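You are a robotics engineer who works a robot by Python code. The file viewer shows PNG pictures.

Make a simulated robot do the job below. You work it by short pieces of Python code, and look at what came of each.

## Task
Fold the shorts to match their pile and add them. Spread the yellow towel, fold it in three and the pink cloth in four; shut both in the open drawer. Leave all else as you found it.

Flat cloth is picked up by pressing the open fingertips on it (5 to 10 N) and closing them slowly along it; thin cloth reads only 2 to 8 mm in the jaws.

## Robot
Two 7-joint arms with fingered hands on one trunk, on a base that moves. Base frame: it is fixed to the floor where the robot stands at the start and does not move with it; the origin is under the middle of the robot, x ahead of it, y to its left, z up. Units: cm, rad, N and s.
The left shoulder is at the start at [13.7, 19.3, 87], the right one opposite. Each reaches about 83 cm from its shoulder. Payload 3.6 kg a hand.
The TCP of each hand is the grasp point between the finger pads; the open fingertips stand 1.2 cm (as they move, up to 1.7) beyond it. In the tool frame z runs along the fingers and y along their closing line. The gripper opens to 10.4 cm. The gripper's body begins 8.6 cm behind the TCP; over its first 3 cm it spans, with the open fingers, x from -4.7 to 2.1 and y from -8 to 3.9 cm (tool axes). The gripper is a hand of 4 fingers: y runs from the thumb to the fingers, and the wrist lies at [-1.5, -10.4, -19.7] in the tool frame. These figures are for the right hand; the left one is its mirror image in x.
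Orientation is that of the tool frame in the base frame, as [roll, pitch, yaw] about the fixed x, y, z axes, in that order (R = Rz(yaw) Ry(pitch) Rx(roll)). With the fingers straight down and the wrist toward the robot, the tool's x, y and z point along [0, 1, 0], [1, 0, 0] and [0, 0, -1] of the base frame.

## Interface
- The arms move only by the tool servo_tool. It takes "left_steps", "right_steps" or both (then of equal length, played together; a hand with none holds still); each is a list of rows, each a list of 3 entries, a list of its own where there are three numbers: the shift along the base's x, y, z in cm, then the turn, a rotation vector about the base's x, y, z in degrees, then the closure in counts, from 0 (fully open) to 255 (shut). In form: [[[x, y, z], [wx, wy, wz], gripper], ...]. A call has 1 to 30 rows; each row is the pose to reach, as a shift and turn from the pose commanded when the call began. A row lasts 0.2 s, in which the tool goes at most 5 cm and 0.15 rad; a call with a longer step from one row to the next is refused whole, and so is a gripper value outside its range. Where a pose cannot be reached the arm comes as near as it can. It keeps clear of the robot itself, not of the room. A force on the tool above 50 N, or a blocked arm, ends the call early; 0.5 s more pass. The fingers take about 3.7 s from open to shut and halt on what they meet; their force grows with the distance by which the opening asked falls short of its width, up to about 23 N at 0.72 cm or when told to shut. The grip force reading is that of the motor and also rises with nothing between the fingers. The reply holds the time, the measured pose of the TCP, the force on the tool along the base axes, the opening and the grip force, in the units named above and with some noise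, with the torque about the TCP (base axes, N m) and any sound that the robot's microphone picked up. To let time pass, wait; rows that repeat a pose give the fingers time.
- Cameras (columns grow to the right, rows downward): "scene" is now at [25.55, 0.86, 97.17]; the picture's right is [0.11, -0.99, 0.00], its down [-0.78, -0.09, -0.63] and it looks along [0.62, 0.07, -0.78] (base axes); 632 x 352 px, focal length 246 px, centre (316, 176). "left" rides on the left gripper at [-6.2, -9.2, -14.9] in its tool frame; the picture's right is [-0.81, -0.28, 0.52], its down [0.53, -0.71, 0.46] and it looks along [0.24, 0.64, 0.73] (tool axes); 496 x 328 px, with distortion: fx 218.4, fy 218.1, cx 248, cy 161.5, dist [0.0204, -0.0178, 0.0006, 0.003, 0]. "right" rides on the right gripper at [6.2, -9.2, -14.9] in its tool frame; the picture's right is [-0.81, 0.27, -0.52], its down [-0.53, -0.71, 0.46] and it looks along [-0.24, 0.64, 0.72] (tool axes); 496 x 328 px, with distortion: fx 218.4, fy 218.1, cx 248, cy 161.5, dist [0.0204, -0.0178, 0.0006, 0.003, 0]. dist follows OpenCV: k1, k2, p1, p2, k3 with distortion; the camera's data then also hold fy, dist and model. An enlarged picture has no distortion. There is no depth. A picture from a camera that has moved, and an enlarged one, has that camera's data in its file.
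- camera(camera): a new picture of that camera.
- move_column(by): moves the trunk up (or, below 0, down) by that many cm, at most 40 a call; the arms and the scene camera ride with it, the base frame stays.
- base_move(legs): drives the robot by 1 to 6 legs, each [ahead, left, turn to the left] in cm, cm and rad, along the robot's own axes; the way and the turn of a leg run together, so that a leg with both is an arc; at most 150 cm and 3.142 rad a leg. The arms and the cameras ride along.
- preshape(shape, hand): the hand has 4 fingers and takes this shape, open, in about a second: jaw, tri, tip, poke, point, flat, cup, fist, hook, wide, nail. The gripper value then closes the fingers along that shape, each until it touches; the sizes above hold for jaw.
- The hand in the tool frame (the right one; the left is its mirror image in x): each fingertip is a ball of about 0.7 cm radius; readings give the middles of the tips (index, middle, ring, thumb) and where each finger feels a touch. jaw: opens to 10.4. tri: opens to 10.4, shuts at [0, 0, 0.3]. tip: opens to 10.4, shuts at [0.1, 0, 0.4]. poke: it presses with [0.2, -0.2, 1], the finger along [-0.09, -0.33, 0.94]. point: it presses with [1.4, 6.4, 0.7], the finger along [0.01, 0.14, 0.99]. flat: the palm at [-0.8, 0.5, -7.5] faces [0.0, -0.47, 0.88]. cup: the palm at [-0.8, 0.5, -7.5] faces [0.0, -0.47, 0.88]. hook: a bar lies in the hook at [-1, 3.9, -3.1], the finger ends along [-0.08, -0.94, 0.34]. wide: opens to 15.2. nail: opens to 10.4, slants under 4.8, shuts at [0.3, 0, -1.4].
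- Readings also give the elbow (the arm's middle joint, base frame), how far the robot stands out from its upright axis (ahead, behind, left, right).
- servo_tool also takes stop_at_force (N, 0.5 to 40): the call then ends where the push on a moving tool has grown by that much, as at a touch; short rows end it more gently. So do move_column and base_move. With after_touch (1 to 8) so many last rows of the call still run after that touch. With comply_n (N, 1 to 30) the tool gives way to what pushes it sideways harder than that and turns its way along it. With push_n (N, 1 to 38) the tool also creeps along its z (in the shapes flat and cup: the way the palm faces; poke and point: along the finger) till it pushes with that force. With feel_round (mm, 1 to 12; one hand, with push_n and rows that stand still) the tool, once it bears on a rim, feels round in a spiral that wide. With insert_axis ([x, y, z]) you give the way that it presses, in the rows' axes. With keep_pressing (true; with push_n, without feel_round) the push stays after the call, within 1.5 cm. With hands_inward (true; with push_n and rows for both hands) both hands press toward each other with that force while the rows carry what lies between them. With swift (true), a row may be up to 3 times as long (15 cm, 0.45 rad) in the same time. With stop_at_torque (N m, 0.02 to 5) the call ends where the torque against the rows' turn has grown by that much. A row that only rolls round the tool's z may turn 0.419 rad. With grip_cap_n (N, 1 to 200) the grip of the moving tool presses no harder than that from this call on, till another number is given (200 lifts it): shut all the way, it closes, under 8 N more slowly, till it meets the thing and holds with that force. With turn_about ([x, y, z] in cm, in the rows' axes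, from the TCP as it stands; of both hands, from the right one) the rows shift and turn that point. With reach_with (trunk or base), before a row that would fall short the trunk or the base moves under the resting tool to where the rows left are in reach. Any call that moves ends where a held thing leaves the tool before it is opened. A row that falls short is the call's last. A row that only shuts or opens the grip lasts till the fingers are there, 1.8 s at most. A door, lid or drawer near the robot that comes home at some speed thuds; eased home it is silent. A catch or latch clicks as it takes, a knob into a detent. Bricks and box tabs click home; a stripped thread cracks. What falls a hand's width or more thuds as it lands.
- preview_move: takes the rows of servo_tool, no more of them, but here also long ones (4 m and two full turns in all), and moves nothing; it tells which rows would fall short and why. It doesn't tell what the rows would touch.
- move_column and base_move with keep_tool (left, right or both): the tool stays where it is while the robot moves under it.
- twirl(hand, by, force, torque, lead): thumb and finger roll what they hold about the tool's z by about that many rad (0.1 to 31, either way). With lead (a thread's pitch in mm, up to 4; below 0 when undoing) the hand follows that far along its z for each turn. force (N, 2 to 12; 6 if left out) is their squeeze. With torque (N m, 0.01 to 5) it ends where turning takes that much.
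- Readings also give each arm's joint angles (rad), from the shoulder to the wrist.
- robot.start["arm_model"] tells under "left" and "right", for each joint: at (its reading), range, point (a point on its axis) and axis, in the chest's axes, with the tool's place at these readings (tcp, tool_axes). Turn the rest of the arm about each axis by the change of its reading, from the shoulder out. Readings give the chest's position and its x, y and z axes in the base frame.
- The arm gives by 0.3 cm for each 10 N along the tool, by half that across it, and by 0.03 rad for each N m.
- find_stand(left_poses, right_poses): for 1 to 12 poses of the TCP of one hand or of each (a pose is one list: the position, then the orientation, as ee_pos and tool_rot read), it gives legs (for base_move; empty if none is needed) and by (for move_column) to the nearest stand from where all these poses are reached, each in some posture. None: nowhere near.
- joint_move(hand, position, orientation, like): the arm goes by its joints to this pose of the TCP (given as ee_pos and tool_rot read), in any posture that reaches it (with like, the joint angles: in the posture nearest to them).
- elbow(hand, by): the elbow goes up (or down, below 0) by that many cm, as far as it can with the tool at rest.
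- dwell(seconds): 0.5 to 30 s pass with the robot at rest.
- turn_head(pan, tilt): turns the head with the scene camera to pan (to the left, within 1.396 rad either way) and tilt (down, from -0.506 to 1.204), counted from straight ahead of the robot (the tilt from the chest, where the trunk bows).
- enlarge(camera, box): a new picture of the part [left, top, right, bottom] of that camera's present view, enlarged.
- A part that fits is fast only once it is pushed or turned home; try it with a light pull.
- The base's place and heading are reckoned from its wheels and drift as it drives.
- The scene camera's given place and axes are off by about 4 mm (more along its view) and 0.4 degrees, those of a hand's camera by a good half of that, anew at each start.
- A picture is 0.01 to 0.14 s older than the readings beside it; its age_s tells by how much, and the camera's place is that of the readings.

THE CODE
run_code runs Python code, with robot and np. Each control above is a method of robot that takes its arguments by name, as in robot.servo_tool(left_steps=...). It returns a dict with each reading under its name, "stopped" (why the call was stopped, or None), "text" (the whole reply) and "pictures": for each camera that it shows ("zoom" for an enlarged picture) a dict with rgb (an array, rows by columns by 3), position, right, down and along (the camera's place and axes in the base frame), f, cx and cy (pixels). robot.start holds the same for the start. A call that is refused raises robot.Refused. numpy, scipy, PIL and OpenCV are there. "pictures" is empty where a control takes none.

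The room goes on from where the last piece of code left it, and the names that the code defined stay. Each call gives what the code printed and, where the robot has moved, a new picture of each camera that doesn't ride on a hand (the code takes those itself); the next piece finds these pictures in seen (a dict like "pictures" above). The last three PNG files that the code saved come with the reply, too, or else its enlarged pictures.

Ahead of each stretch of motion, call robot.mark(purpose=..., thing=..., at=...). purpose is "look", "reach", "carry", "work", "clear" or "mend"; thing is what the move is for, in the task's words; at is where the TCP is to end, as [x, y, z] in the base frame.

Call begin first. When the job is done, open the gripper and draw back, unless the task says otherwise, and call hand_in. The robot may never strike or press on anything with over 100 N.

Request:
begin()

```text
The code runs in /workdir/runs/start0.
time: 0.0
left_ee_pos: [47.95, 18.73, 88.33]
left_tool_rot: [-3.142, 0.0, 1.573]
left_wrist_force: [0.0, 0.0, 0.0]
left_torque: [0.0, 0.0, 0.0]
left_finger_gap: 10.36
left_grip_force: 0.1
left_shape: jaw
left_fingertips: [[-0.64, 5.81, 0.32], [1.07, 5.84, 0.38], [2.84, 6.08, -0.01], [-0.01, -5.84, 0.23]]
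left_joint angles: [2.716, 1.038, -1.152, 2.227, 1.564, -1.796, 1.159]
left_elbow: [30.2, 44.8, 94.6]
right_ee_pos: [53.95, -21.72, 82.02]
right_tool_rot: [3.142, 0.0, 1.571]
right_wrist_force: [0.0, 0.0, 0.0]
right_torque: [0.0, 0.0, 0.0]
right_finger_gap: 10.36
right_grip_force: 0.0
right_shape: jaw
right_fingertips: [[0.64, 5.78, 0.3], [-1.13, 5.9, 0.44], [-2.82, 5.83, 0.0], [0.01, -5.89, 0.17]]
right_joint angles: [2.365, 1.08, -1.045, 2.161, 1.311, -1.688, 0.988]
right_elbow: [30.6, -45.6, 88.7]
trunk travel left (down, up): [-10.9, 42.7]
robot x, y, heading: [-0.29, 0.06, 0.002]
stands out: [62.0, 30.0, 52.0, 53.0]
chest position: [12.28, 0.0, 88.42]
chest axes: [[0.7113, 0.0, -0.7029], [0.0, 1.0, 0.0], [0.7029, 0.0, 0.7113]]
head pan, tilt: [0.113, 0.895]
at 0 s; pictures: scene
```

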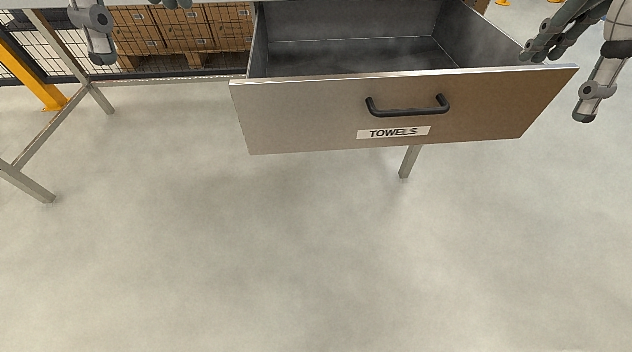

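```python
import json
s=robot.start
for k,v in s.items():
    if k not in('pictures','text'): print(k,':',v)
print({k:{a:b for a,b in v.items() if a!='rgb'} for k,v in s['pictures'].items()})
from PIL import Image
l=robot.camera(camera='left'); r=robot.camera(camera='right')
print(l['text'])
for n,p in (('left',l),('right',r)):
    pp=p['pictures'][n]
    print({a:b for a,b in pp.items() if a!='rgb'})
    Image.fromarray(pp['rgb']).resize((992,656),Image.LANCZOS).save(n+'.png')
```

```text
stopped : None
time : 0.0
left_ee_pos : [47.95, 18.73, 88.33]
left_tool_rot : [-3.142, 0.0, 1.573]
left_wrist_force : [0.0, 0.0, 0.0]
left_torque : [0.0, 0.0, 0.0]
left_finger_gap : 10.36
left_grip_force : 0.1
left_shape : jaw
left_fingertips : [[-0.64, 5.81, 0.32], [1.07, 5.84, 0.38], [2.84, 6.08, -0.01], [-0.01, -5.84, 0.23]]
left_joint angles : [2.716, 1.038, -1.152, 2.227, 1.564, -1.796, 1.159]
left_elbow : [30.2, 44.8, 94.6]
right_ee_pos : [53.95, -21.72, 82.02]
right_tool_rot : [3.142, 0.0, 1.571]
right_wrist_force : [0.0, 0.0, 0.0]
right_torque : [0.0, 0.0, 0.0]
right_finger_gap : 10.36
right_grip_force : 0.0
right_shape : jaw
right_fingertips : [[0.64, 5.78, 0.3], [-1.13, 5.9, 0.44], [-2.82, 5.83, 0.0], [0.01, -5.89, 0.17]]
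right_joint angles : [2.365, 1.08, -1.045, 2.161, 1.311, -1.688, 0.988]
right_elbow : [30.6, -45.6, 88.7]
trunk travel left (down, up) : [-10.9, 42.7]
robot x, y, heading : [-0.29, 0.06, 0.002]
stands out : [62.0, 30.0, 52.0, 53.0]
chest position : [12.28, 0.0, 88.42]
chest axes : [[0.7113, 0.0, -0.7029], [0.0, 1.0, 0.0], [0.7029, 0.0, 0.7113]]
head pan, tilt : [0.113, 0.895]
arm_model : {'left': {'at': [2.71503, 1.03812, -1.15279, 2.22669, 1.56416, -1.79525, 1.15925], 'range': [[-1.15192, 2.96706], [-0.40143, 2.56563], [-2.56563, 2.56563], [0.03491, 2.51327], [-2.86234, 2.86234], [-2.00713, 2.00713], [-3.00197, 3.00197]], 'point': [[2.0, 12.46, 0.0], [2.0, 19.26, 0.0], [3.97, 27.32, 4.33], [8.43, 44.78, 17.01], [7.34, 37.72, 23.51], [4.15, 20.22, 31.72], [9.59, 20.23, 30.91]], 'axis': [[0.0, -1.0, 0.0], [-0.9104, 0.0, 0.4138], [-0.2102, -0.8614, -0.4624], [0.9767, -0.2062, -0.0598], [0.1629, 0.8932, -0.4191], [-0.1334, -0.4009, -0.9064], [-0.9893, -0.0004, 0.1458]], 'slides': [False, False, False, False, False, False, False], 'tcp': [25.44, 18.73, 25.01], 'tool_axes': [[-0.0005, 1.0, -0.0009], [0.7118, 0.001, 0.7024], [0.7024, -0.0003, -0.7118]]}, 'right': {'at': [2.3651, 1.08088, -1.0451, 2.16002, 1.31039, -1.68826, 0.98751], 'range': [[-1.15192, 2.96706], [-0.40143, 2.56563], [-2.56563, 2.56563], [0.03491, 2.51327], [-2.86234, 2.86234], [-2.00713, 2.00713], [-3.00197, 3.00197]], 'point': [[2.0, -12.46, 0.0], [2.0, -19.26, 0.0], [5.09, -27.52, 3.14], [12.8, -45.61, 13.08], [13.56, -39.45, 20.5], [12.85, -23.22, 31.43], [18.29, -23.22, 30.64]], 'axis': [[0.0, -1.0, 0.0], [0.7133, 0.0, -0.7008], [0.3297, -0.8824, 0.3356], [-0.9273, -0.2361, 0.2903], [-0.0361, 0.8287, 0.5585], [0.1211, -0.5511, 0.8256], [0.9894, -0.0003, -0.1454]], 'slides': [False, False, False, False, False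, False, False], 'tcp': [34.14, -21.72, 24.74], 'tool_axes': [[0.0004, 1.0, 0.0003], [0.7115, -0.0005, 0.7026], [0.7026, 0.0, -0.7115]]}}
{'scene': {'position': array([25.55,  0.86, 97.17]), 'right': array([ 0.1125, -0.9937,  0.    ]), 'down': array([-0.7754, -0.0878, -0.6253]), 'along': array([ 0.6213,  0.0703, -0.7804]), 'f': 246.5, 'cx': 316.0, 'cy': 176.0, 'age_s': 0.02}, 'right': {'position': array([ 44.75, -15.61,  96.86]), 'right': array([ 0.2748, -0.811 ,  0.5165]), 'down': array([-0.715 , -0.5315, -0.4541]), 'along': array([ 0.6428, -0.2445, -0.7259]), 'f': 218.4, 'cx': 248.0, 'cy': 161.5, 'fy': 218.1, 'dist': array([ 0.0204, -0.0178,  0.0006,  0.003 ,  0.    ]), 'model': 'radial', 'age_s': 0.037}, 'left': {'position': array([ 38.75,  12.58, 103.2 ]), 'right': array([-0.2763, -0.8104, -0.5167]), 'down': array([-0.7144,  0.5327, -0.4535]), 'along': array([ 0.6428,  0.2439, -0.7262]), 'f': 218.4, 'cx': 248.0, 'cy': 161.5, 'fy': 218.1, 'dist': array([ 0.0204, -0.0178,  0.0006,  0.003 ,  0.    ]), 'model': 'radial', 'age_s': 0.016}}
taken
{'position': array([ 38.75,  12.58, 103.2 ]), 'right': array([-0.2763, -0.8104, -0.5167]), 'down': array([-0.7144,  0.5327, -0.4535]), 'along': array([ 0.6428,  0.2439, -0.7262]), 'f': 218.4, 'cx': 248.0, 'cy': 161.5, 'fy': 218.1, 'dist': array([ 0.0204, -0.0178,  0.0006,  0.003 ,  0.    ]), 'model': 'radial', 'age_s': 0.016}
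{'position': array([ 44.75, -15.61,  96.86]), 'right': array([ 0.2748, -0.811 ,  0.5165]), 'down': array([-0.715 , -0.5315, -0.4541]), 'along': array([ 0.6428, -0.2445, -0.7259]), 'f': 218.4, 'cx': 248.0, 'cy': 161.5, 'fy': 218.1, 'dist': array([ 0.0204, -0.0178,  0.0006,  0.003 ,  0.    ]), 'model': 'radial', 'age_s': 0.037}
at 0 s; pictures: left.png, right.png
```

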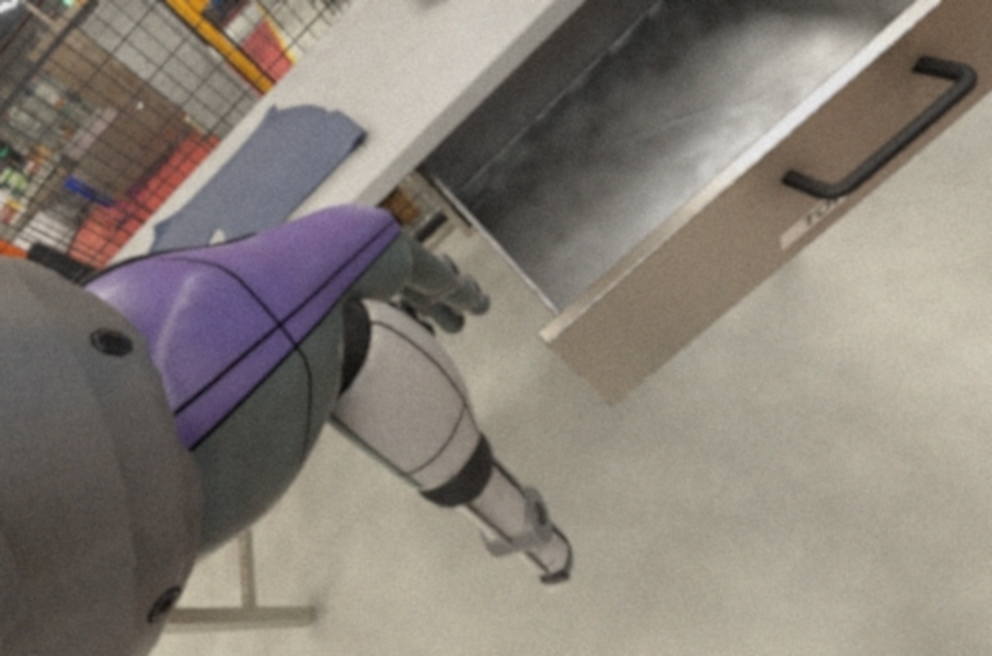

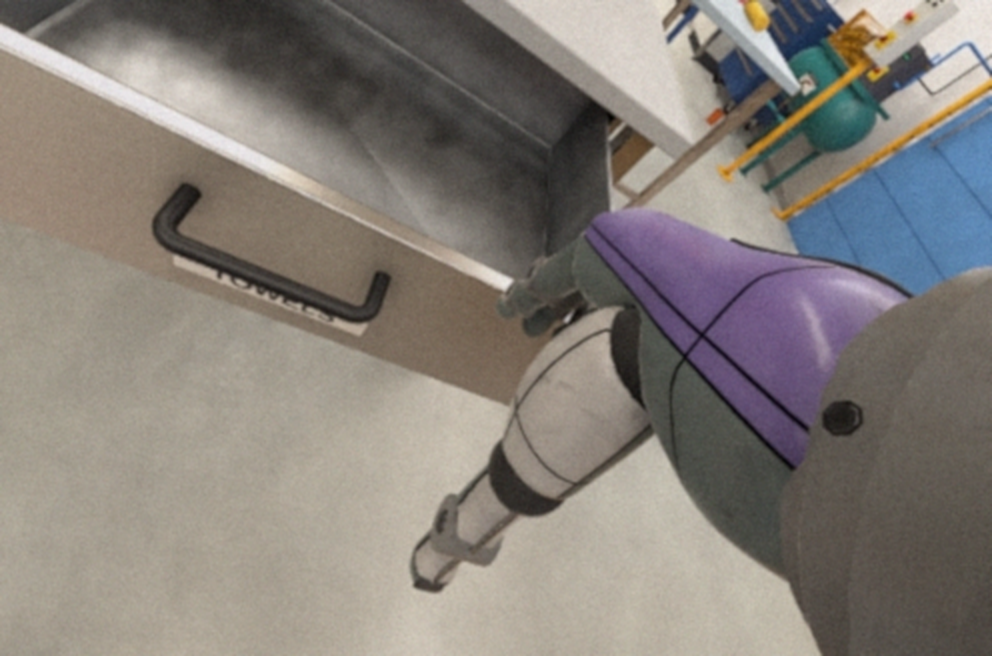

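```python
robot.mark(purpose="look", thing="table with the laundry", at=[48,18.7,110])
r=robot.move_column(by=25)
print(r['text'])
r=robot.turn_head(pan=0.0,tilt=0.6)
print(r['text'])
```

```text
time: 3.8
left_ee_pos: [47.93, 18.7, 113.25]
left_tool_rot: [-3.138, 0.002, 1.573]
left_wrist_force: [0.2, 0.1, -0.1]
left_torque: [-0.01, 0.02, -0.02]
left_finger_gap: 10.36
left_grip_force: 0.0
left_shape: jaw
left_fingertips: [[-0.64, 5.81, 0.32], [1.07, 5.84, 0.38], [2.84, 6.08, -0.01], [-0.01, -5.84, 0.23]]
left_joint angles: [2.08, 0.827, -0.771, 2.054, 1.278, -1.99, 0.986]
left_elbow: [30.4, 40.9, 114.0]
right_ee_pos: [53.89, -21.73, 106.92]
right_tool_rot: [-3.14, -0.002, 1.571]
right_wrist_force: [0.0, 0.3, 0.8]
right_torque: [-0.06, 0.07, -0.02]
right_finger_gap: 10.36
right_grip_force: 0.1
right_shape: jaw
right_fingertips: [[0.64, 5.78, 0.3], [-1.13, 5.9, 0.44], [-2.82, 5.83, 0.0], [0.01, -5.89, 0.17]]
right_joint angles: [1.82, 0.831, -0.689, 1.948, 1.054, -1.847, 0.773]
right_elbow: [29.9, -41.0, 108.3]
trunk travel left (down, up): [-35.9, 17.7]
robot x, y, heading: [-0.29, 0.06, 0.002]
stands out: [62.0, 27.0, 48.0, 49.0]
chest position: [6.05, -0.0, 113.67]
chest axes: [[0.8565, 0.0, -0.5162], [0.0, 1.0, 0.0], [0.5162, 0.0, 0.8565]]
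head pan, tilt: [0.113, 0.895]
time: 5.0
left_ee_pos: [47.92, 18.72, 113.32]
left_tool_rot: [-3.14, 0.002, 1.573]
left_wrist_force: [0.1, 0.0, -0.1]
left_torque: [0.0, 0.0, 0.0]
left_finger_gap: 10.36
left_grip_force: 0.1
left_shape: jaw
left_fingertips: [[-0.64, 5.81, 0.32], [1.07, 5.84, 0.38], [2.84, 6.08, -0.01], [-0.01, -5.84, 0.23]]
left_joint angles: [2.082, 0.827, -0.771, 2.054, 1.278, -1.99, 0.986]
left_elbow: [30.4, 40.9, 114.0]
right_ee_pos: [53.91, -21.72, 106.98]
right_tool_rot: [3.142, -0.002, 1.571]
right_wrist_force: [0.4, 0.1, 0.3]
right_torque: [-0.02, 0.07, 0.0]
right_finger_gap: 10.36
right_grip_force: 0.0
right_shape: jaw
right_fingertips: [[0.64, 5.78, 0.3], [-1.13, 5.9, 0.44], [-2.82, 5.83, 0.0], [0.01, -5.89, 0.17]]
right_joint angles: [1.824, 0.831, -0.691, 1.948, 1.054, -1.847, 0.773]
right_elbow: [29.9, -41.0, 108.4]
trunk travel left (down, up): [-35.9, 17.7]
robot x, y, heading: [-0.29, 0.06, 0.002]
stands out: [62.0, 27.0, 48.0, 49.0]
chest position: [6.05, -0.0, 113.66]
chest axes: [[0.8564, 0.0, -0.5163], [0.0, 1.0, 0.0], [0.5163, 0.0, 0.8564]]
head pan, tilt: [0.0, 0.602]
at 5 s; pictures: scene
```

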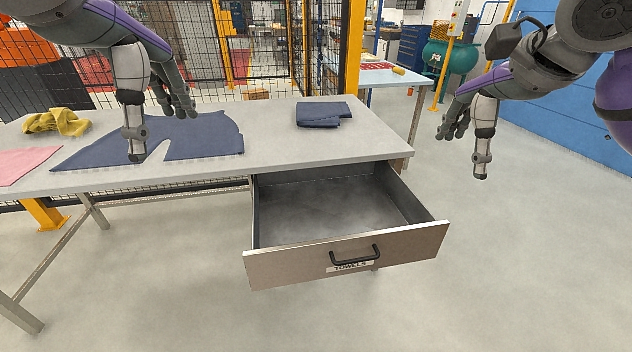

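```python
def info(p): return {a:(b.tolist() if hasattr(b,'tolist') else b) for a,b in p.items() if a!='rgb'}
print(info(seen['scene']))
S1=seen['scene']
z1=robot.enlarge(camera='scene',box=[280,85,380,145])
z2=robot.enlarge(camera='scene',box=[30,80,270,200])
z3=robot.enlarge(camera='scene',box=[220,130,470,300])
print(info(z1['pictures']['zoom']), z1['pictures']['zoom']['rgb'].shape)
```

```text
{'position': [19.48, 0.0, 126.07], 'right': [0.0005, -1.0, 0.0], 'down': [-0.5663, -0.0003, -0.8242], 'along': [0.8242, 0.0004, -0.5663], 'f': 246.5, 'cx': 316.0, 'cy': 176.0, 'age_s': 0.047}
{'position': [19.48, 0.0, 126.07], 'right': [0.0005, -1.0, 0.0], 'down': [-0.5663, -0.0003, -0.8242], 'along': [0.8242, 0.0004, -0.5663], 'f': 1446.4, 'cx': 233.9, 'cy': 533.9, 'age_s': 0.047} (352, 632, 3)
at 5 s; pictures: 007_zoom.png, 008_zoom.png, 009_zoom.png
```

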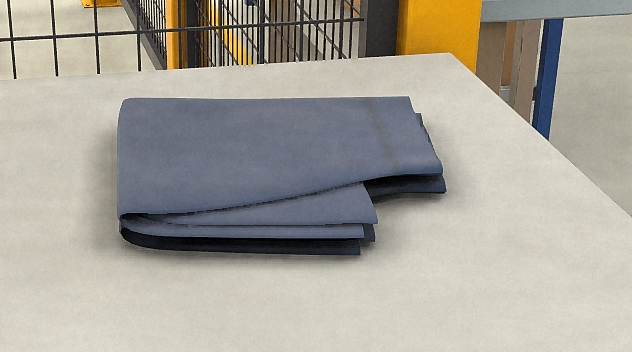

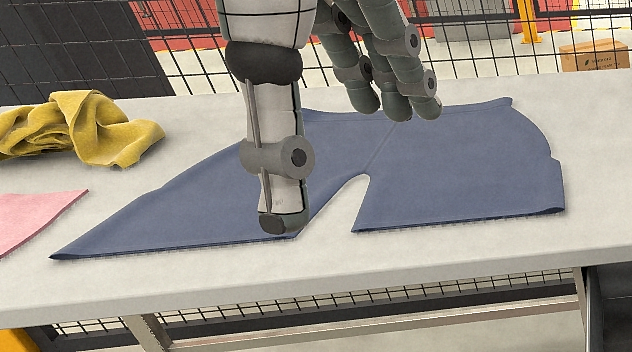

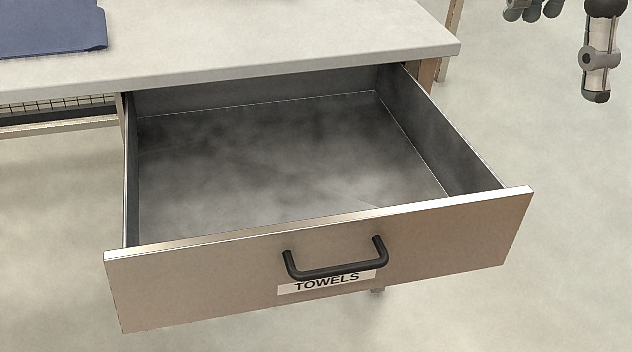

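```python
import cv2
S0=robot.start['pictures']['scene']
L0=l['pictures']['left']; R0=r0=robot.start['pictures']['right']
L1=robot.camera(camera='left')['pictures']['left']; R1=robot.camera(camera='right')['pictures']['right']
def save(p,name,sc=2):
    im=Image.fromarray(p['rgb']); im.resize((int(im.width*sc),int(im.height*sc)),Image.LANCZOS).save(name)
robot.mark(purpose="look", thing="yellow towel and pink cloth", at=[48,18.7,113])
rr=robot.turn_head(pan=0.6,tilt=0.6)
S2=robot.camera(camera='scene')['pictures']['scene']
print(info(S2))
save(S2,'s2.png'); save(L1,'l1.png'); save(R1,'r1.png')
```

```text
{'position': [17.92, 5.04, 126.07], 'right': [0.5647, -0.8253, 0.0], 'down': [-0.4674, -0.3198, -0.8241], 'along': [0.6802, 0.4654, -0.5664], 'f': 246.5, 'cx': 316.0, 'cy': 176.0, 'age_s': 0.048}
at 6 s; pictures: scene, s2.png, l1.png, r1.png
```

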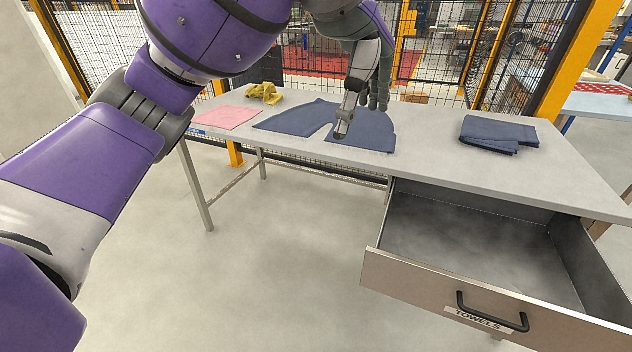

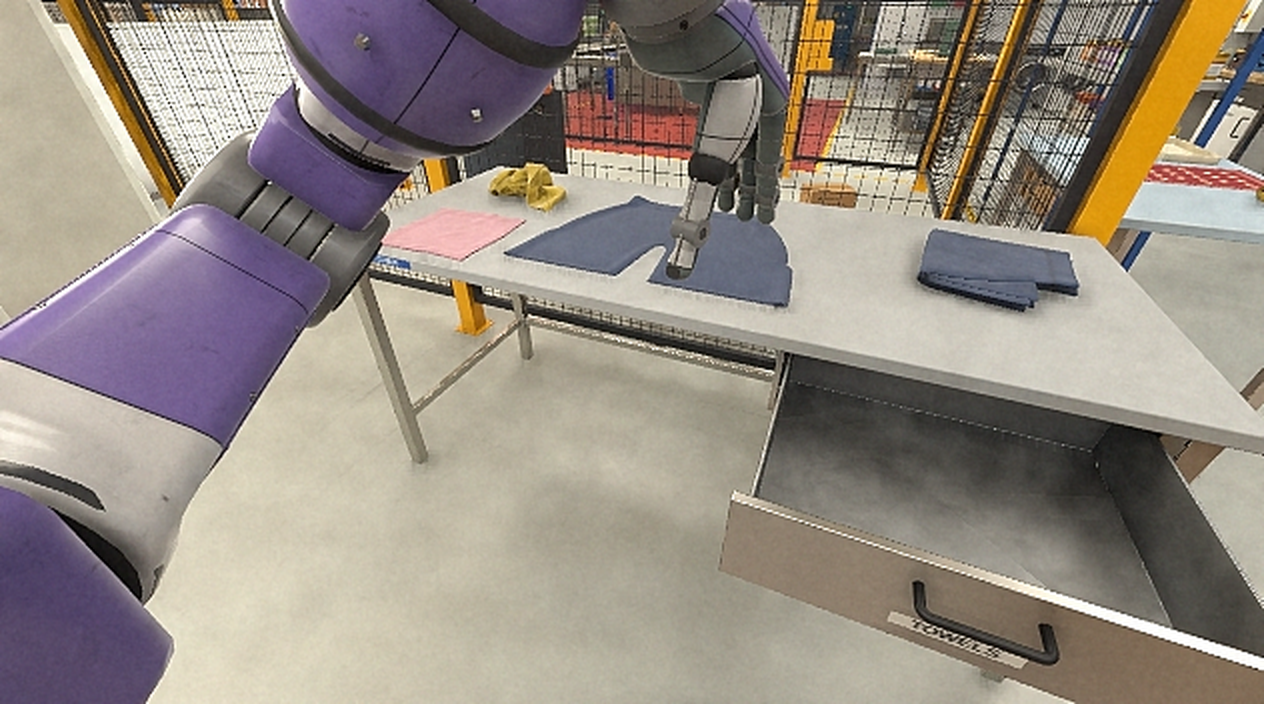

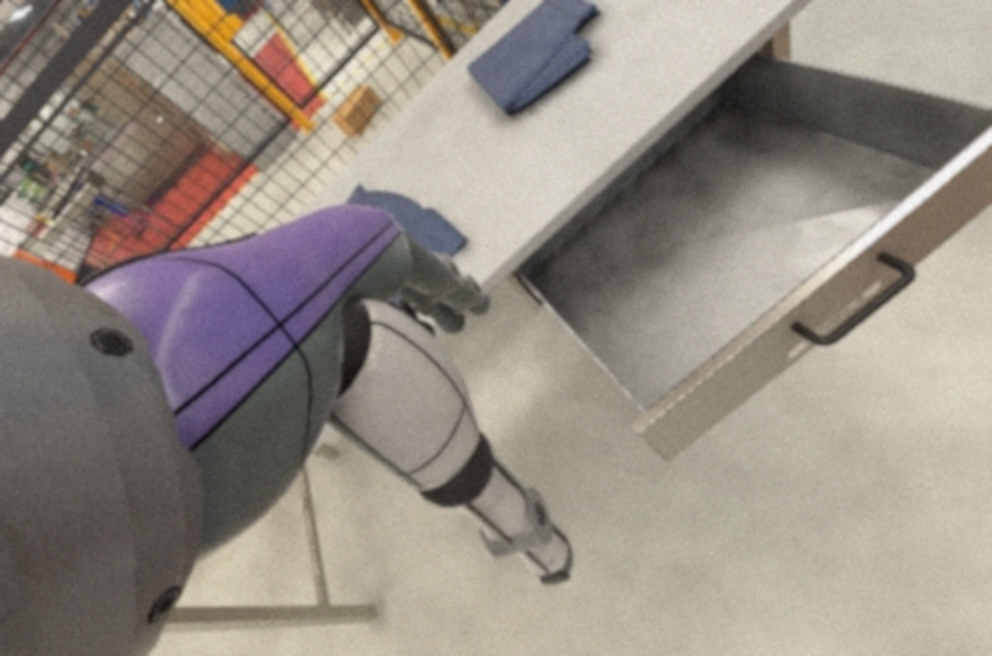

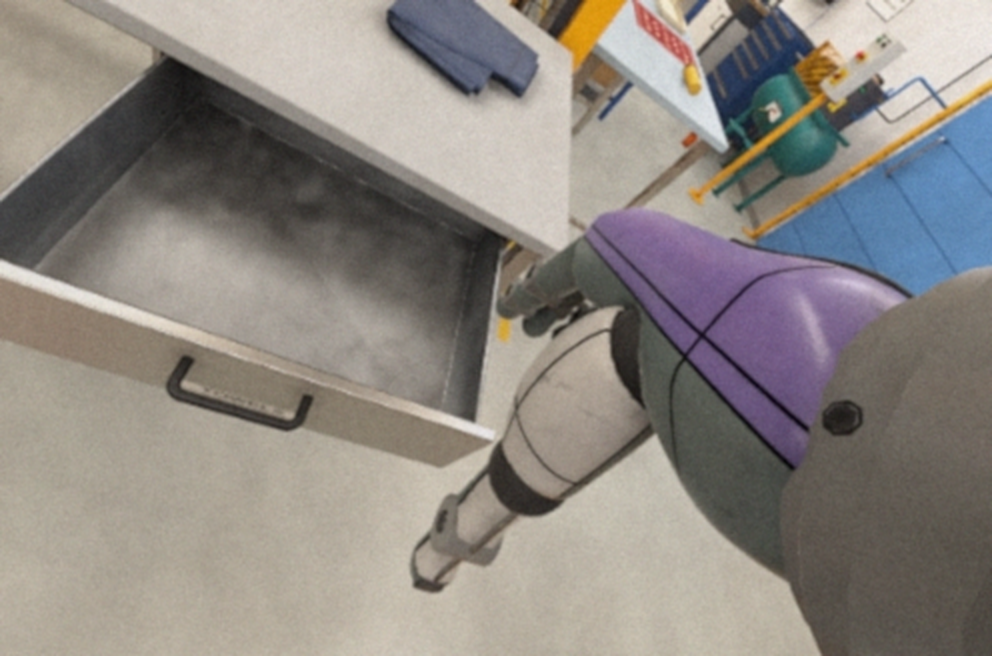

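```python
def ray(p,u,v):
    if 'dist' in p and p.get('dist') is not None:
        K=np.array([[p['f'],0,p['cx']],[0,p['fy'],p['cy']],[0,0,1.]])
        x,y=cv2.undistortPoints(np.array([[[u,v]]],float),K,np.array(p['dist']))[0,0]
    else:
        x=(u-p['cx'])/p['f']; y=(v-p['cy'])/p['f']
    d=np.array(p['along'])+x*np.array(p['right'])+y*np.array(p['down'])
    return np.array(p['position'],float),d/np.linalg.norm(d)
def onz(p,u,v,z):
    o,d=ray(p,u,v); return o+d*(z-o[2])/d[2]
def tri(*obs):
    A=np.zeros((3,3));b=np.zeros(3);rs=[]
    for p,u,v in obs:
        o,d=ray(p,u,v);M=np.eye(3)-np.outer(d,d);A+=M;b+=M@o;rs.append((o,M))
    X=np.linalg.solve(A,b)
    return X.round(1),[round(float(np.linalg.norm(M@(X-o))),2) for o,M in rs]
def proj(p,X):
    X=np.atleast_2d(np.array(X,float))-np.array(p['position'])
    z=X@np.array(p['along']);x=X@np.array(p['right'])/z;y=X@np.array(p['down'])/z
    if 'dist' in p and p.get('dist') is not None:
        k1,k2,p1,p2,k3=p['dist'];r2=x*x+y*y;c=1+k1*r2+k2*r2*r2+k3*r2**3
        x,y=x*c+2*p1*x*y+p2*(r2+2*x*x),y*c+p1*(r2+2*y*y)+2*p2*x*y
        return np.stack([p['f']*x+p['cx'],p['fy']*y+p['cy']],1),z
    return np.stack([p['f']*x+p['cx'],p['f']*y+p['cy']],1),z
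Z1=z1['pictures']['zoom'];Z2=z2['pictures']['zoom'];Z3=z3['pictures']['zoom']
print('drawer front top-left',tri((Z3,104,258),(S0,229.5,82),(L1,636/2,430/2),(L0,541/2,337/2)))
print('drawer front top-right',tri((Z3,534,192),(S0,579,66),(R1,494/2,440/2)))
print('drawer front bottom-left',tri((Z3,122,333),(S0,249.5,155),(L1,668/2,460/2),(L0,614/2,406/2)))
print('drawer front bottom-right',tri((Z3,504,264),(S0,520,138),(R1,440/2,466/2)))
print('table far right',tri((Z1,451,53),(R1,572/2,52/2),(S2,1094/2,237/2)))
print('table near right',tri((Z3,460,42),(R1,568/2,247/2),))
print('shorts near right',tri((Z2,564,210),(L1,467/2,241/2),(L0,366/2,134/2),(S2,789/2,304/2)))
print('pile nl',tri((Z1,120,217),(L1,510/2,111/2),(R1,388/2,18/2)))
print('drawer back right bottom',tri((Z3,374,91),(S0,432,36),(R0,552/2,146/2)))
print('handle l',tri((Z3,287,254),(S0,369,101),(R1,187/2,360/2),(L1,797/2,327/2)))
print('handle r',tri((Z3,377,239),(S0,440,97),(R1,307/2,398/2),(L1,884/2,258/2)))
print('handle bar l',tri((Z3,295,276),(S0,375,114),(R1,174/2,390/2),(L1,822/2,340/2)))
print('handle bar r',tri((Z3,384,260),(S0,446,109),(R1,296/2,424/2),(L1,909/2,272/2)))
```

```text
drawer front top-left (array([58.4, 18.2, 76.6]), [0.5, 0.41, 0.3, 0.35])
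drawer front top-right (array([ 67.7, -35.9,  77.7]), [0.54, 0.06, 0.6])
drawer front bottom-left (array([58.3, 18.3, 60.6]), [0.22, 0.23, 0.18, 0.13])
drawer front bottom-right (array([ 67.6, -36. ,  62.9]), [0.58, 0.32, 0.88])
table far right (array([166.4, -21.5,  83.7]), [0.22, 0.22, 0.33])
table near right (array([100. , -35.7,  82.9]), [0.77, 0.77])
shorts near right (array([101.7,  27.6,  80.4]), [0.31, 0.64, 0.51, 1.01])
pile nl (array([124.5,   8.9,  82.6]), [0.75, 0.28, 0.64])
drawer back right bottom (array([108.4, -24.7,  65.7]), [0.32, 0.28, 0.39])
handle l (array([61.5, -3.5, 73. ]), [0.41, 0.4, 0.25, 0.55])
handle r (array([ 63.6, -15.2,  73.2]), [0.52, 0.47, 0.33, 0.66])
handle bar l (array([58.7, -4.4, 72.5]), [0.42, 0.44, 0.33, 0.6])
handle bar r (array([ 60.9, -15.7,  72.8]), [0.47, 0.52, 0.29, 0.66])
at 6 s; pictures: none, as the robot has not moved
```

```python
from PIL import ImageDraw
def ortho(ps,x0,x1,y0,y1,z,sc=6,name='o.png',grid=10,th=0.0,org=(0,0),pts=None):
    # image up = +x, left = +y  (frame rotated by th about org)
    W=int((y1-y0)*sc);H=int((x1-x0)*sc)
    yy=y1-(np.arange(W)+.5)/sc;xx=x1-(np.arange(H)+.5)/sc
    Y,X=np.meshgrid(yy,xx)
    c,s_=np.cos(th),np.sin(th)
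    P=np.stack([org[0]+c*X-s_*Y,org[1]+s_*X+c*Y,np.full_like(X,z)],-1).reshape(-1,3)
    out=np.zeros((H,W,3),np.uint8)
    for p in ps:
        uv,zz=proj(p,P);h,w=p['rgb'].shape[:2]
        u=uv[:,0].reshape(H,W).astype(np.float32)-.5;v=uv[:,1].reshape(H,W).astype(np.float32)-.5
        m=(u>=0)&(u<=w-1)&(v>=0)&(v<=h-1)&(zz.reshape(H,W)>0)
        im=cv2.remap(p['rgb'],u,v,cv2.INTER_CUBIC);out[m]=im[m]
    raw=out.copy()
    im=Image.fromarray(out);d=ImageDraw.Draw(im,'RGBA')
    if grid:
        for x in np.arange(np.ceil(x0/grid)*grid,x1,grid):
            d.line([(0,(x1-x)*sc),(W,(x1-x)*sc)],fill=(255,0,0,70));d.text((2,(x1-x)*sc-11),'%g'%x,fill=(255,0,0,255))
        for y in np.arange(np.ceil(y0/grid)*grid,y1,grid):
            d.line([((y1-y)*sc,0),((y1-y)*sc,H)],fill=(255,0,0,70));d.text(((y1-y)*sc+2,2),'%g'%y,fill=(255,0,0,255))
    if pts is not None:
        for q in pts:
            a,b=(y1-q[1])*sc,(x1-q[0])*sc; d.ellipse([a-3,b-3,a+3,b+3],outline=(0,255,0,255))
    if name: im.save(name)
    return raw
za=robot.enlarge(camera='scene',box=[180,70,300,140])['pictures']['zoom']
zb=robot.enlarge(camera='scene',box=[240,85,410,175])['pictures']['zoom']
zc=robot.enlarge(camera='scene',box=[440,100,560,170])['pictures']['zoom']
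save(za,'za.png',1.5)
TH=np.radians(9.75)
ortho([S2,za,zb,zc],50,190,-70,160,81,sc=5,name='o1.png',th=TH)
ortho([S1,Z2,Z1],50,190,-70,160,81,sc=5,name='o2.png',th=TH)
```

```text
at 6 s; pictures: za.png, o1.png, o2.png
```

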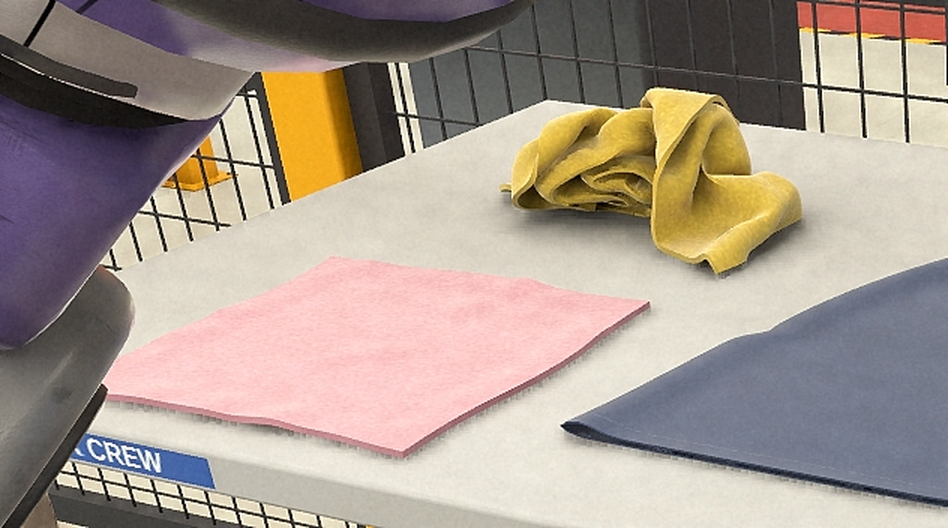

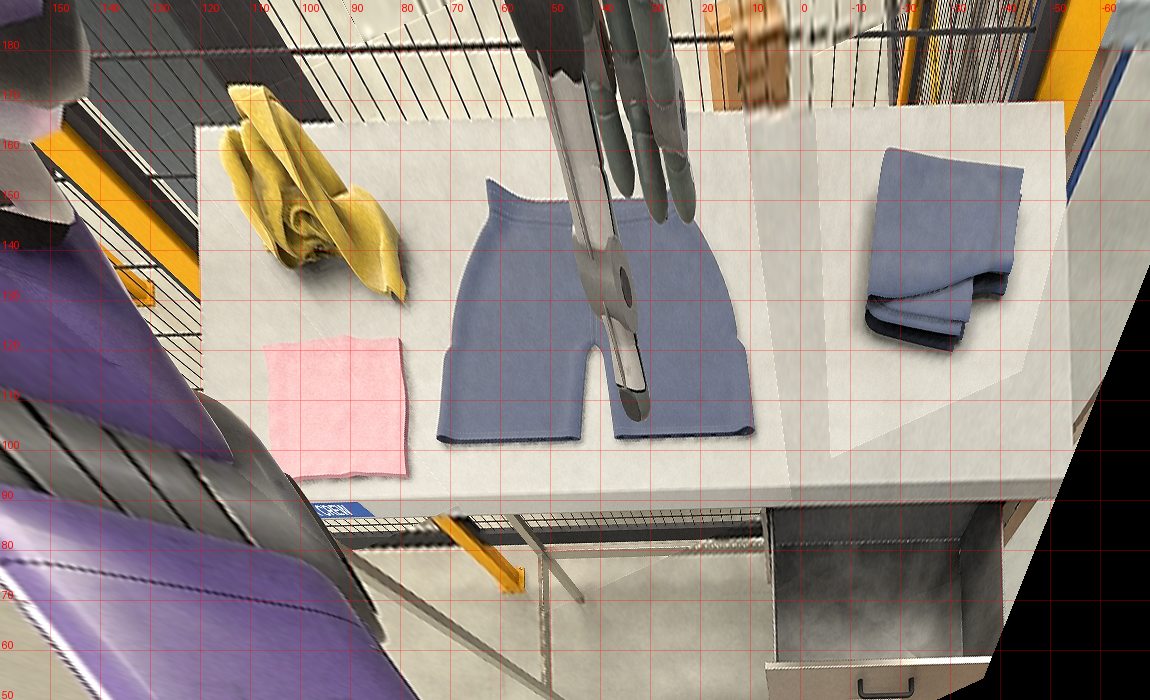

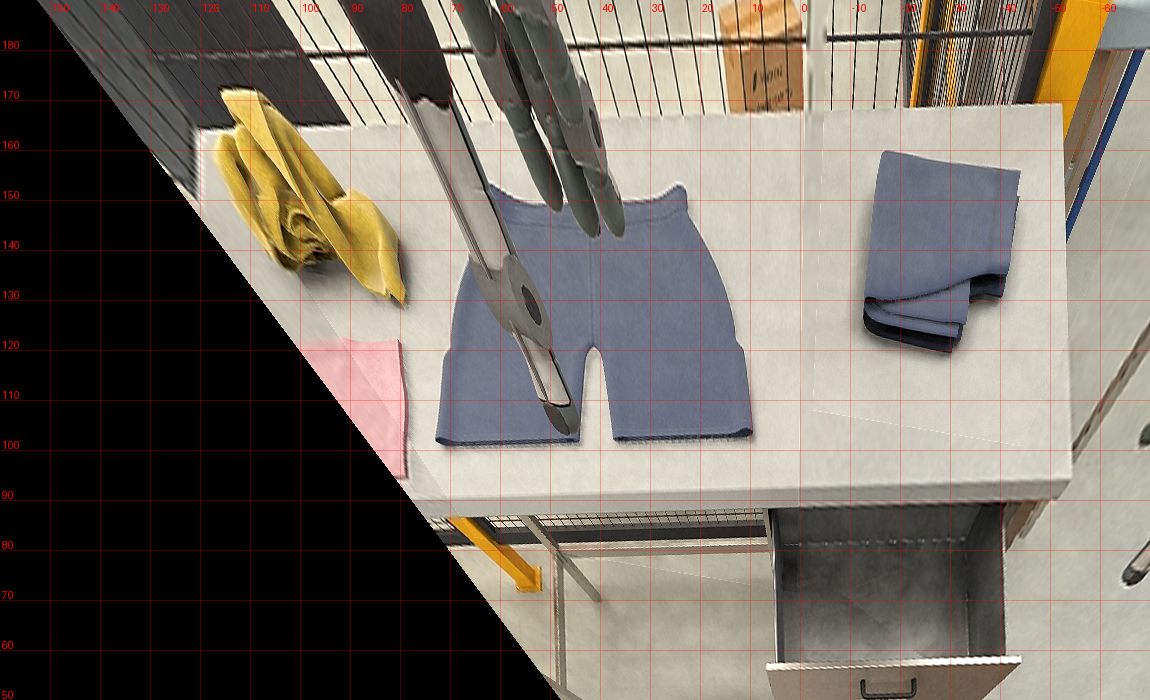

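```python
import time
robot.mark(purpose="look", thing="room between the base and the table", at=[48,18.7,113])
t0=time.time()
rr=robot.turn_head(pan=0.0,tilt=1.2)
print(time.time()-t0, rr['time'])
S3=robot.camera(camera='scene')['pictures']['scene']; print(info(S3))
save(S3,'s3.png')
```

```text
0.9631586074829102 7.8
{'position': [16.18, 0.0, 121.58], 'right': [0.0005, -1.0, 0.0], 'down': [-0.9321, -0.0004, -0.3622], 'along': [0.3622, 0.0002, -0.9321], 'f': 246.5, 'cx': 316.0, 'cy': 176.0, 'age_s': 0.049}
at 8 s; pictures: scene, s3.png
```

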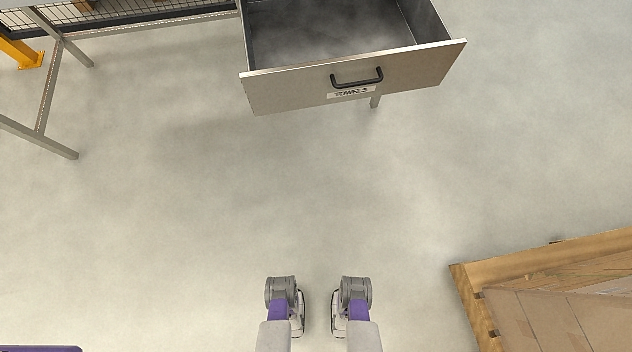

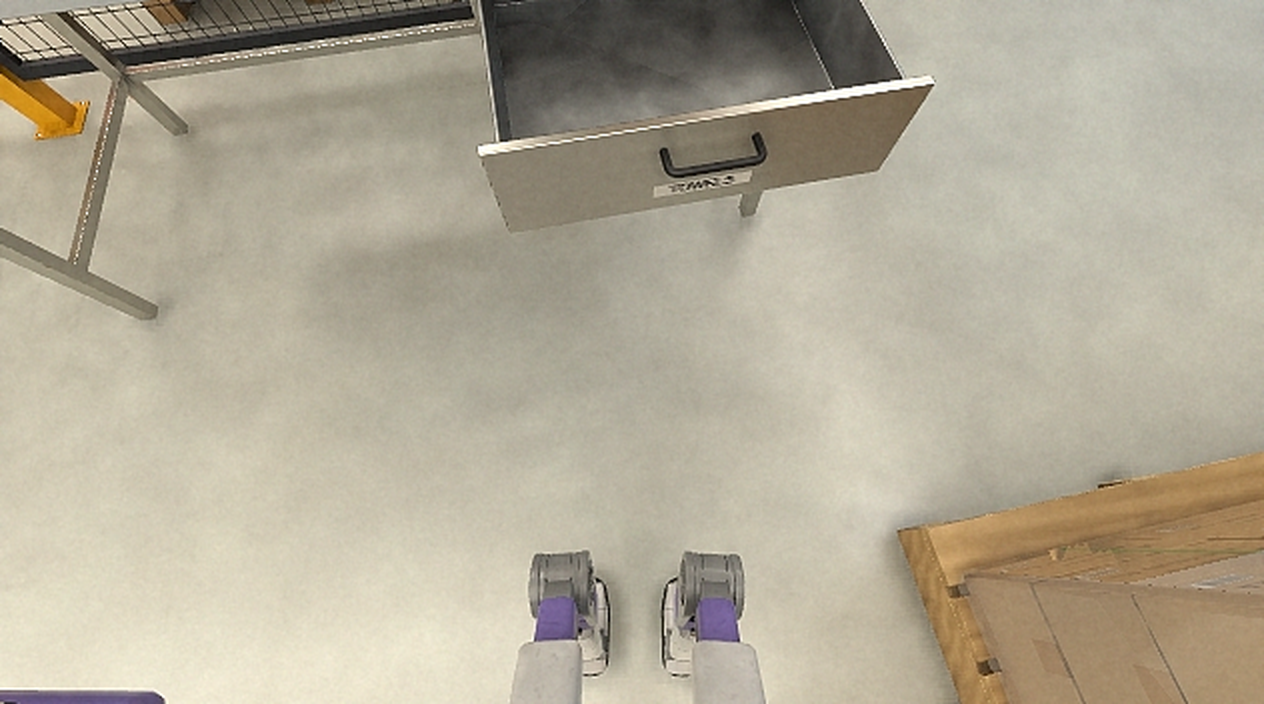

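```python
robot.mark(purpose="look", thing="way to the pile at the table's right end", at=[48,18.7,113])
rr=robot.turn_head(pan=-0.85,tilt=0.95)
S4=robot.camera(camera='scene')['pictures']['scene']; print(info(S4))
save(S4,'s4.png')
print(onz(S3,449,265,14),onz(S3,449,265,0),onz(S3,632,227,14))
ortho([S1,S4,S3],-60,200,-200,120,0,sc=3.2,name='o1.png',th=TH,grid=20)
```

```text
{'position': [15.38, -5.52, 123.2], 'right': [-0.7517, -0.6595, 0.0], 'down': [-0.5368, 0.6119, -0.5809], 'along': [0.3831, -0.4366, -0.814], 'f': 246.5, 'cx': 316.0, 'cy': 176.0, 'age_s': 0.02}
[ 18.80459798 -54.60591906  14.        ] [ 19.14615191 -61.71209927   0.        ] [  34.34000556 -136.93553076   14.        ]
at 9 s; pictures: scene, s4.png, o1.png
```

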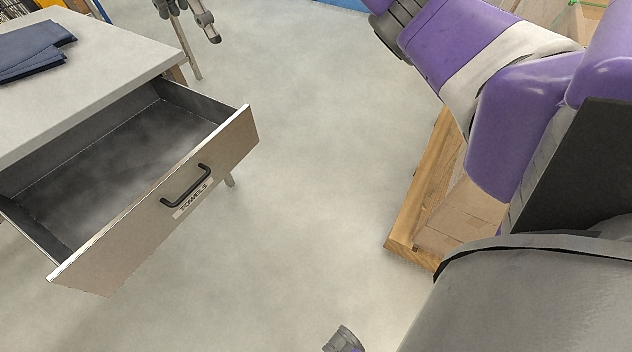

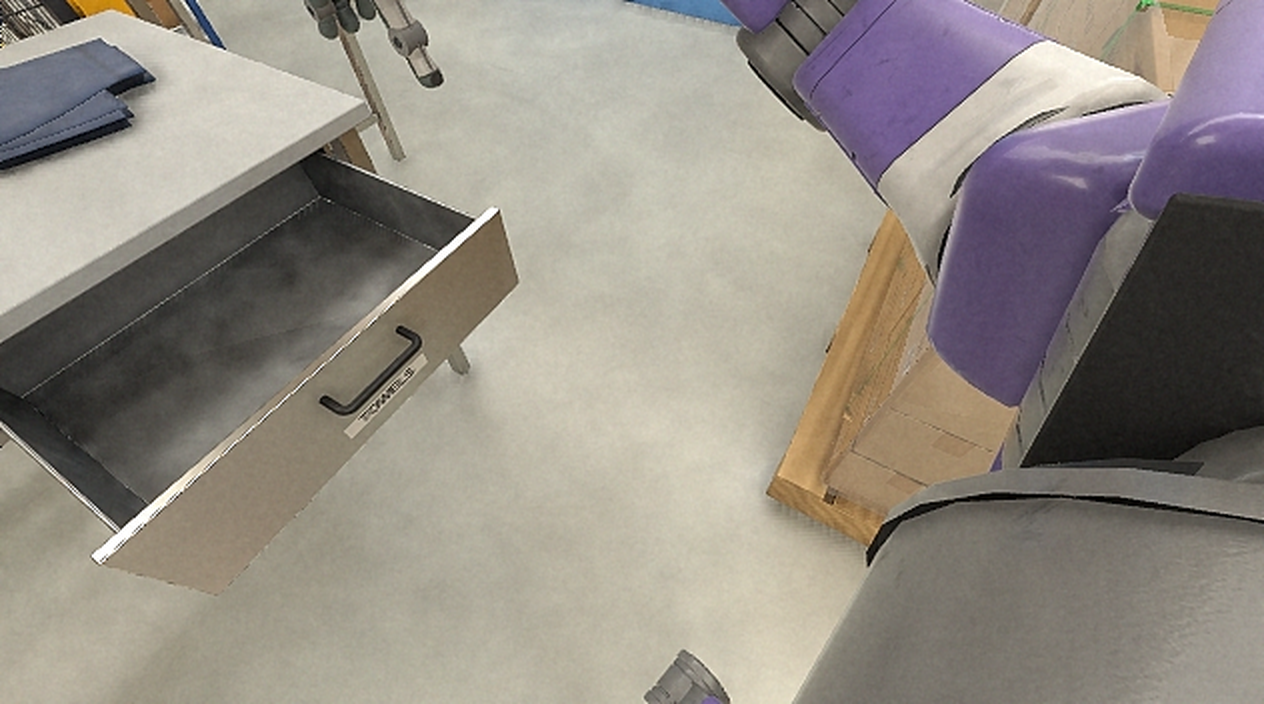

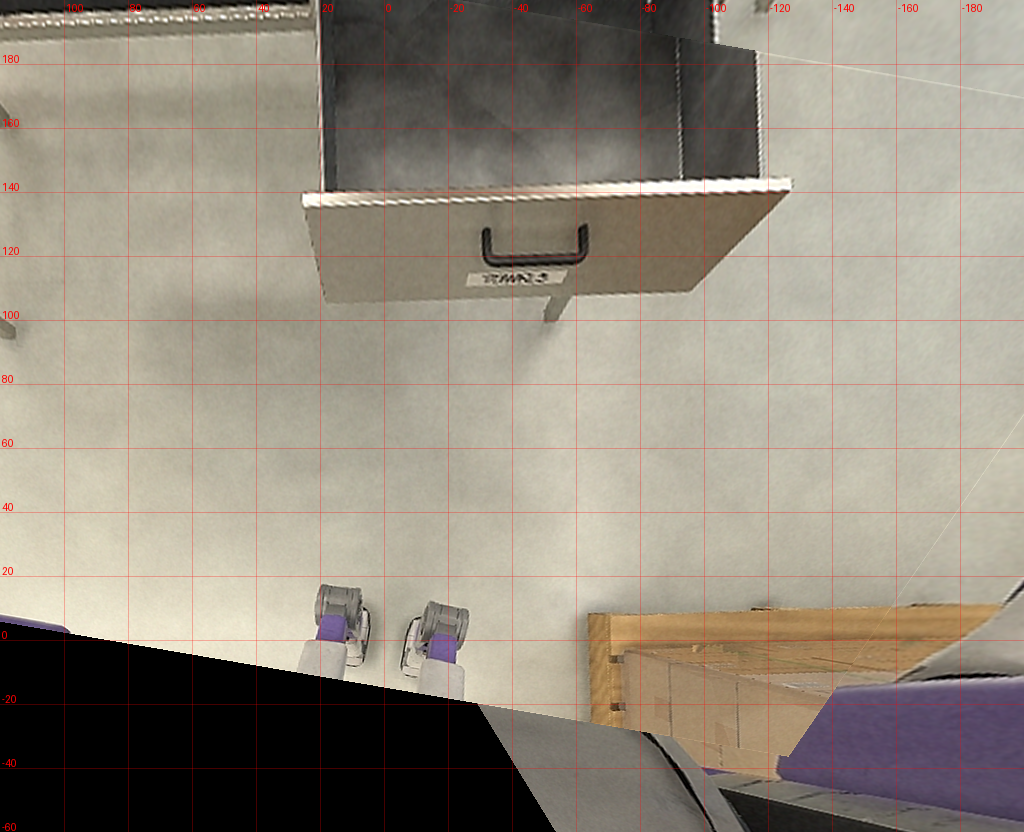

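```python
from scipy.spatial.transform import Rotation as Rot, Slerp
from scipy.optimize import least_squares
AM=robot.start['arm_model']
def fk(h,q):
    m=AM[h];R=np.eye(3);t=np.zeros(3);pts=[]
    for i in range(7):
        a=np.array(m['axis'][i]);a=a/np.linalg.norm(a);p=np.array(m['point'][i])
        pts.append(R@p+t)
        Ri=Rot.from_rotvec(a*(q[i]-m['at'][i])).as_matrix()
        t=R@(p-Ri@p)+t;R=R@Ri
    return R@np.array(m['tcp'])+t,R@np.array(m['tool_axes']).T,np.array(pts)
def chest(r): return np.array(r['chest position']),np.array(r['chest axes']).T
cp,cR=chest(rr)
for h in('left','right'):
    p,R,pts=fk(h,rr[h+'_joint angles']);print(cp+cR@p,rr[h+'_ee_pos'],Rot.from_matrix(cR@R).as_euler('xyz'),(cp+pts@cR.T).round(1))
    print(np.linalg.norm(pts[3]-pts[1]),np.linalg.norm(pts[5]-pts[3]))
TH=np.radians(11.4)
ortho([S2,za,zb,zc],50,190,-70,140,81,sc=5,name='o1.png',th=TH)
pv=robot.preview_move(right_steps=[[[0,0,-20],[0,0,0],0],[[-28,10,-24],[0,0,90],0],[[-28,40,-24],[0,0,90],0]])
print(pv)
```

```text
[ 47.9200721   18.68266394 113.31198618] [47.92, 18.72, 113.34] [-3.13918303  0.00339952  1.57196747] [[  7.8  12.5 112.6]
 [  7.8  19.3 112.6]
 [ 14.1  26.1 112.4]
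 [ 30.4  40.8 114. ]
 [ 34.4  35.1 120.7]
 [ 37.5  20.2 133.1]
 [ 40.8  20.2 128.7]]
31.33604740348113 28.946485274556927
[ 53.89893393 -21.76514431 107.00259509] [53.91, -21.73, 107.01] [-3.14106819e+00  2.06720046e-04  1.57014924e+00] [[  7.8 -12.5 112.6]
 [  7.8 -19.3 112.6]
 [ 13.8 -26.2 110.8]
 [ 29.9 -41.1 108.4]
 [ 35.9 -36.4 114.3]
 [ 43.5 -23.3 126.7]
 [ 46.8 -23.3 122.3]]
31.33753800550145 28.94888514353456
{'stopped': None, 'text': 'right hand would fall short: row 2, 3 (row 2: joint 4 at its end (1 is at the shoulder); short by 5.6 cm and 0.279 rad; another posture of the arm reaches the last pose; with reach_with the robot looks for a place from which the rows are in reach)\nright fingertips at the last pose, as now bent (base frame): [[25.4, 24.1, 82.7], [27.1, 24.2, 82.6], [28.8, 24.2, 83.0], [25.9, 12.4, 82.8]]', 'right hand would fall short': 'row 2, 3 (row 2: joint 4 at its end (1 is at the shoulder); short by 5.6 cm and 0.279 rad; another posture of the arm reaches the last pose; with reach_with the robot looks for a place from which the rows are in reach)', 'right fingertips at the last pose, as now bent (base frame)': [[25.4, 24.1, 82.7], [27.1, 24.2, 82.6], [28.8, 24.2, 83.0], [25.9, 12.4, 82.8]], 'pictures': {}}
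at 9 s; pictures: scene, o1.png
```

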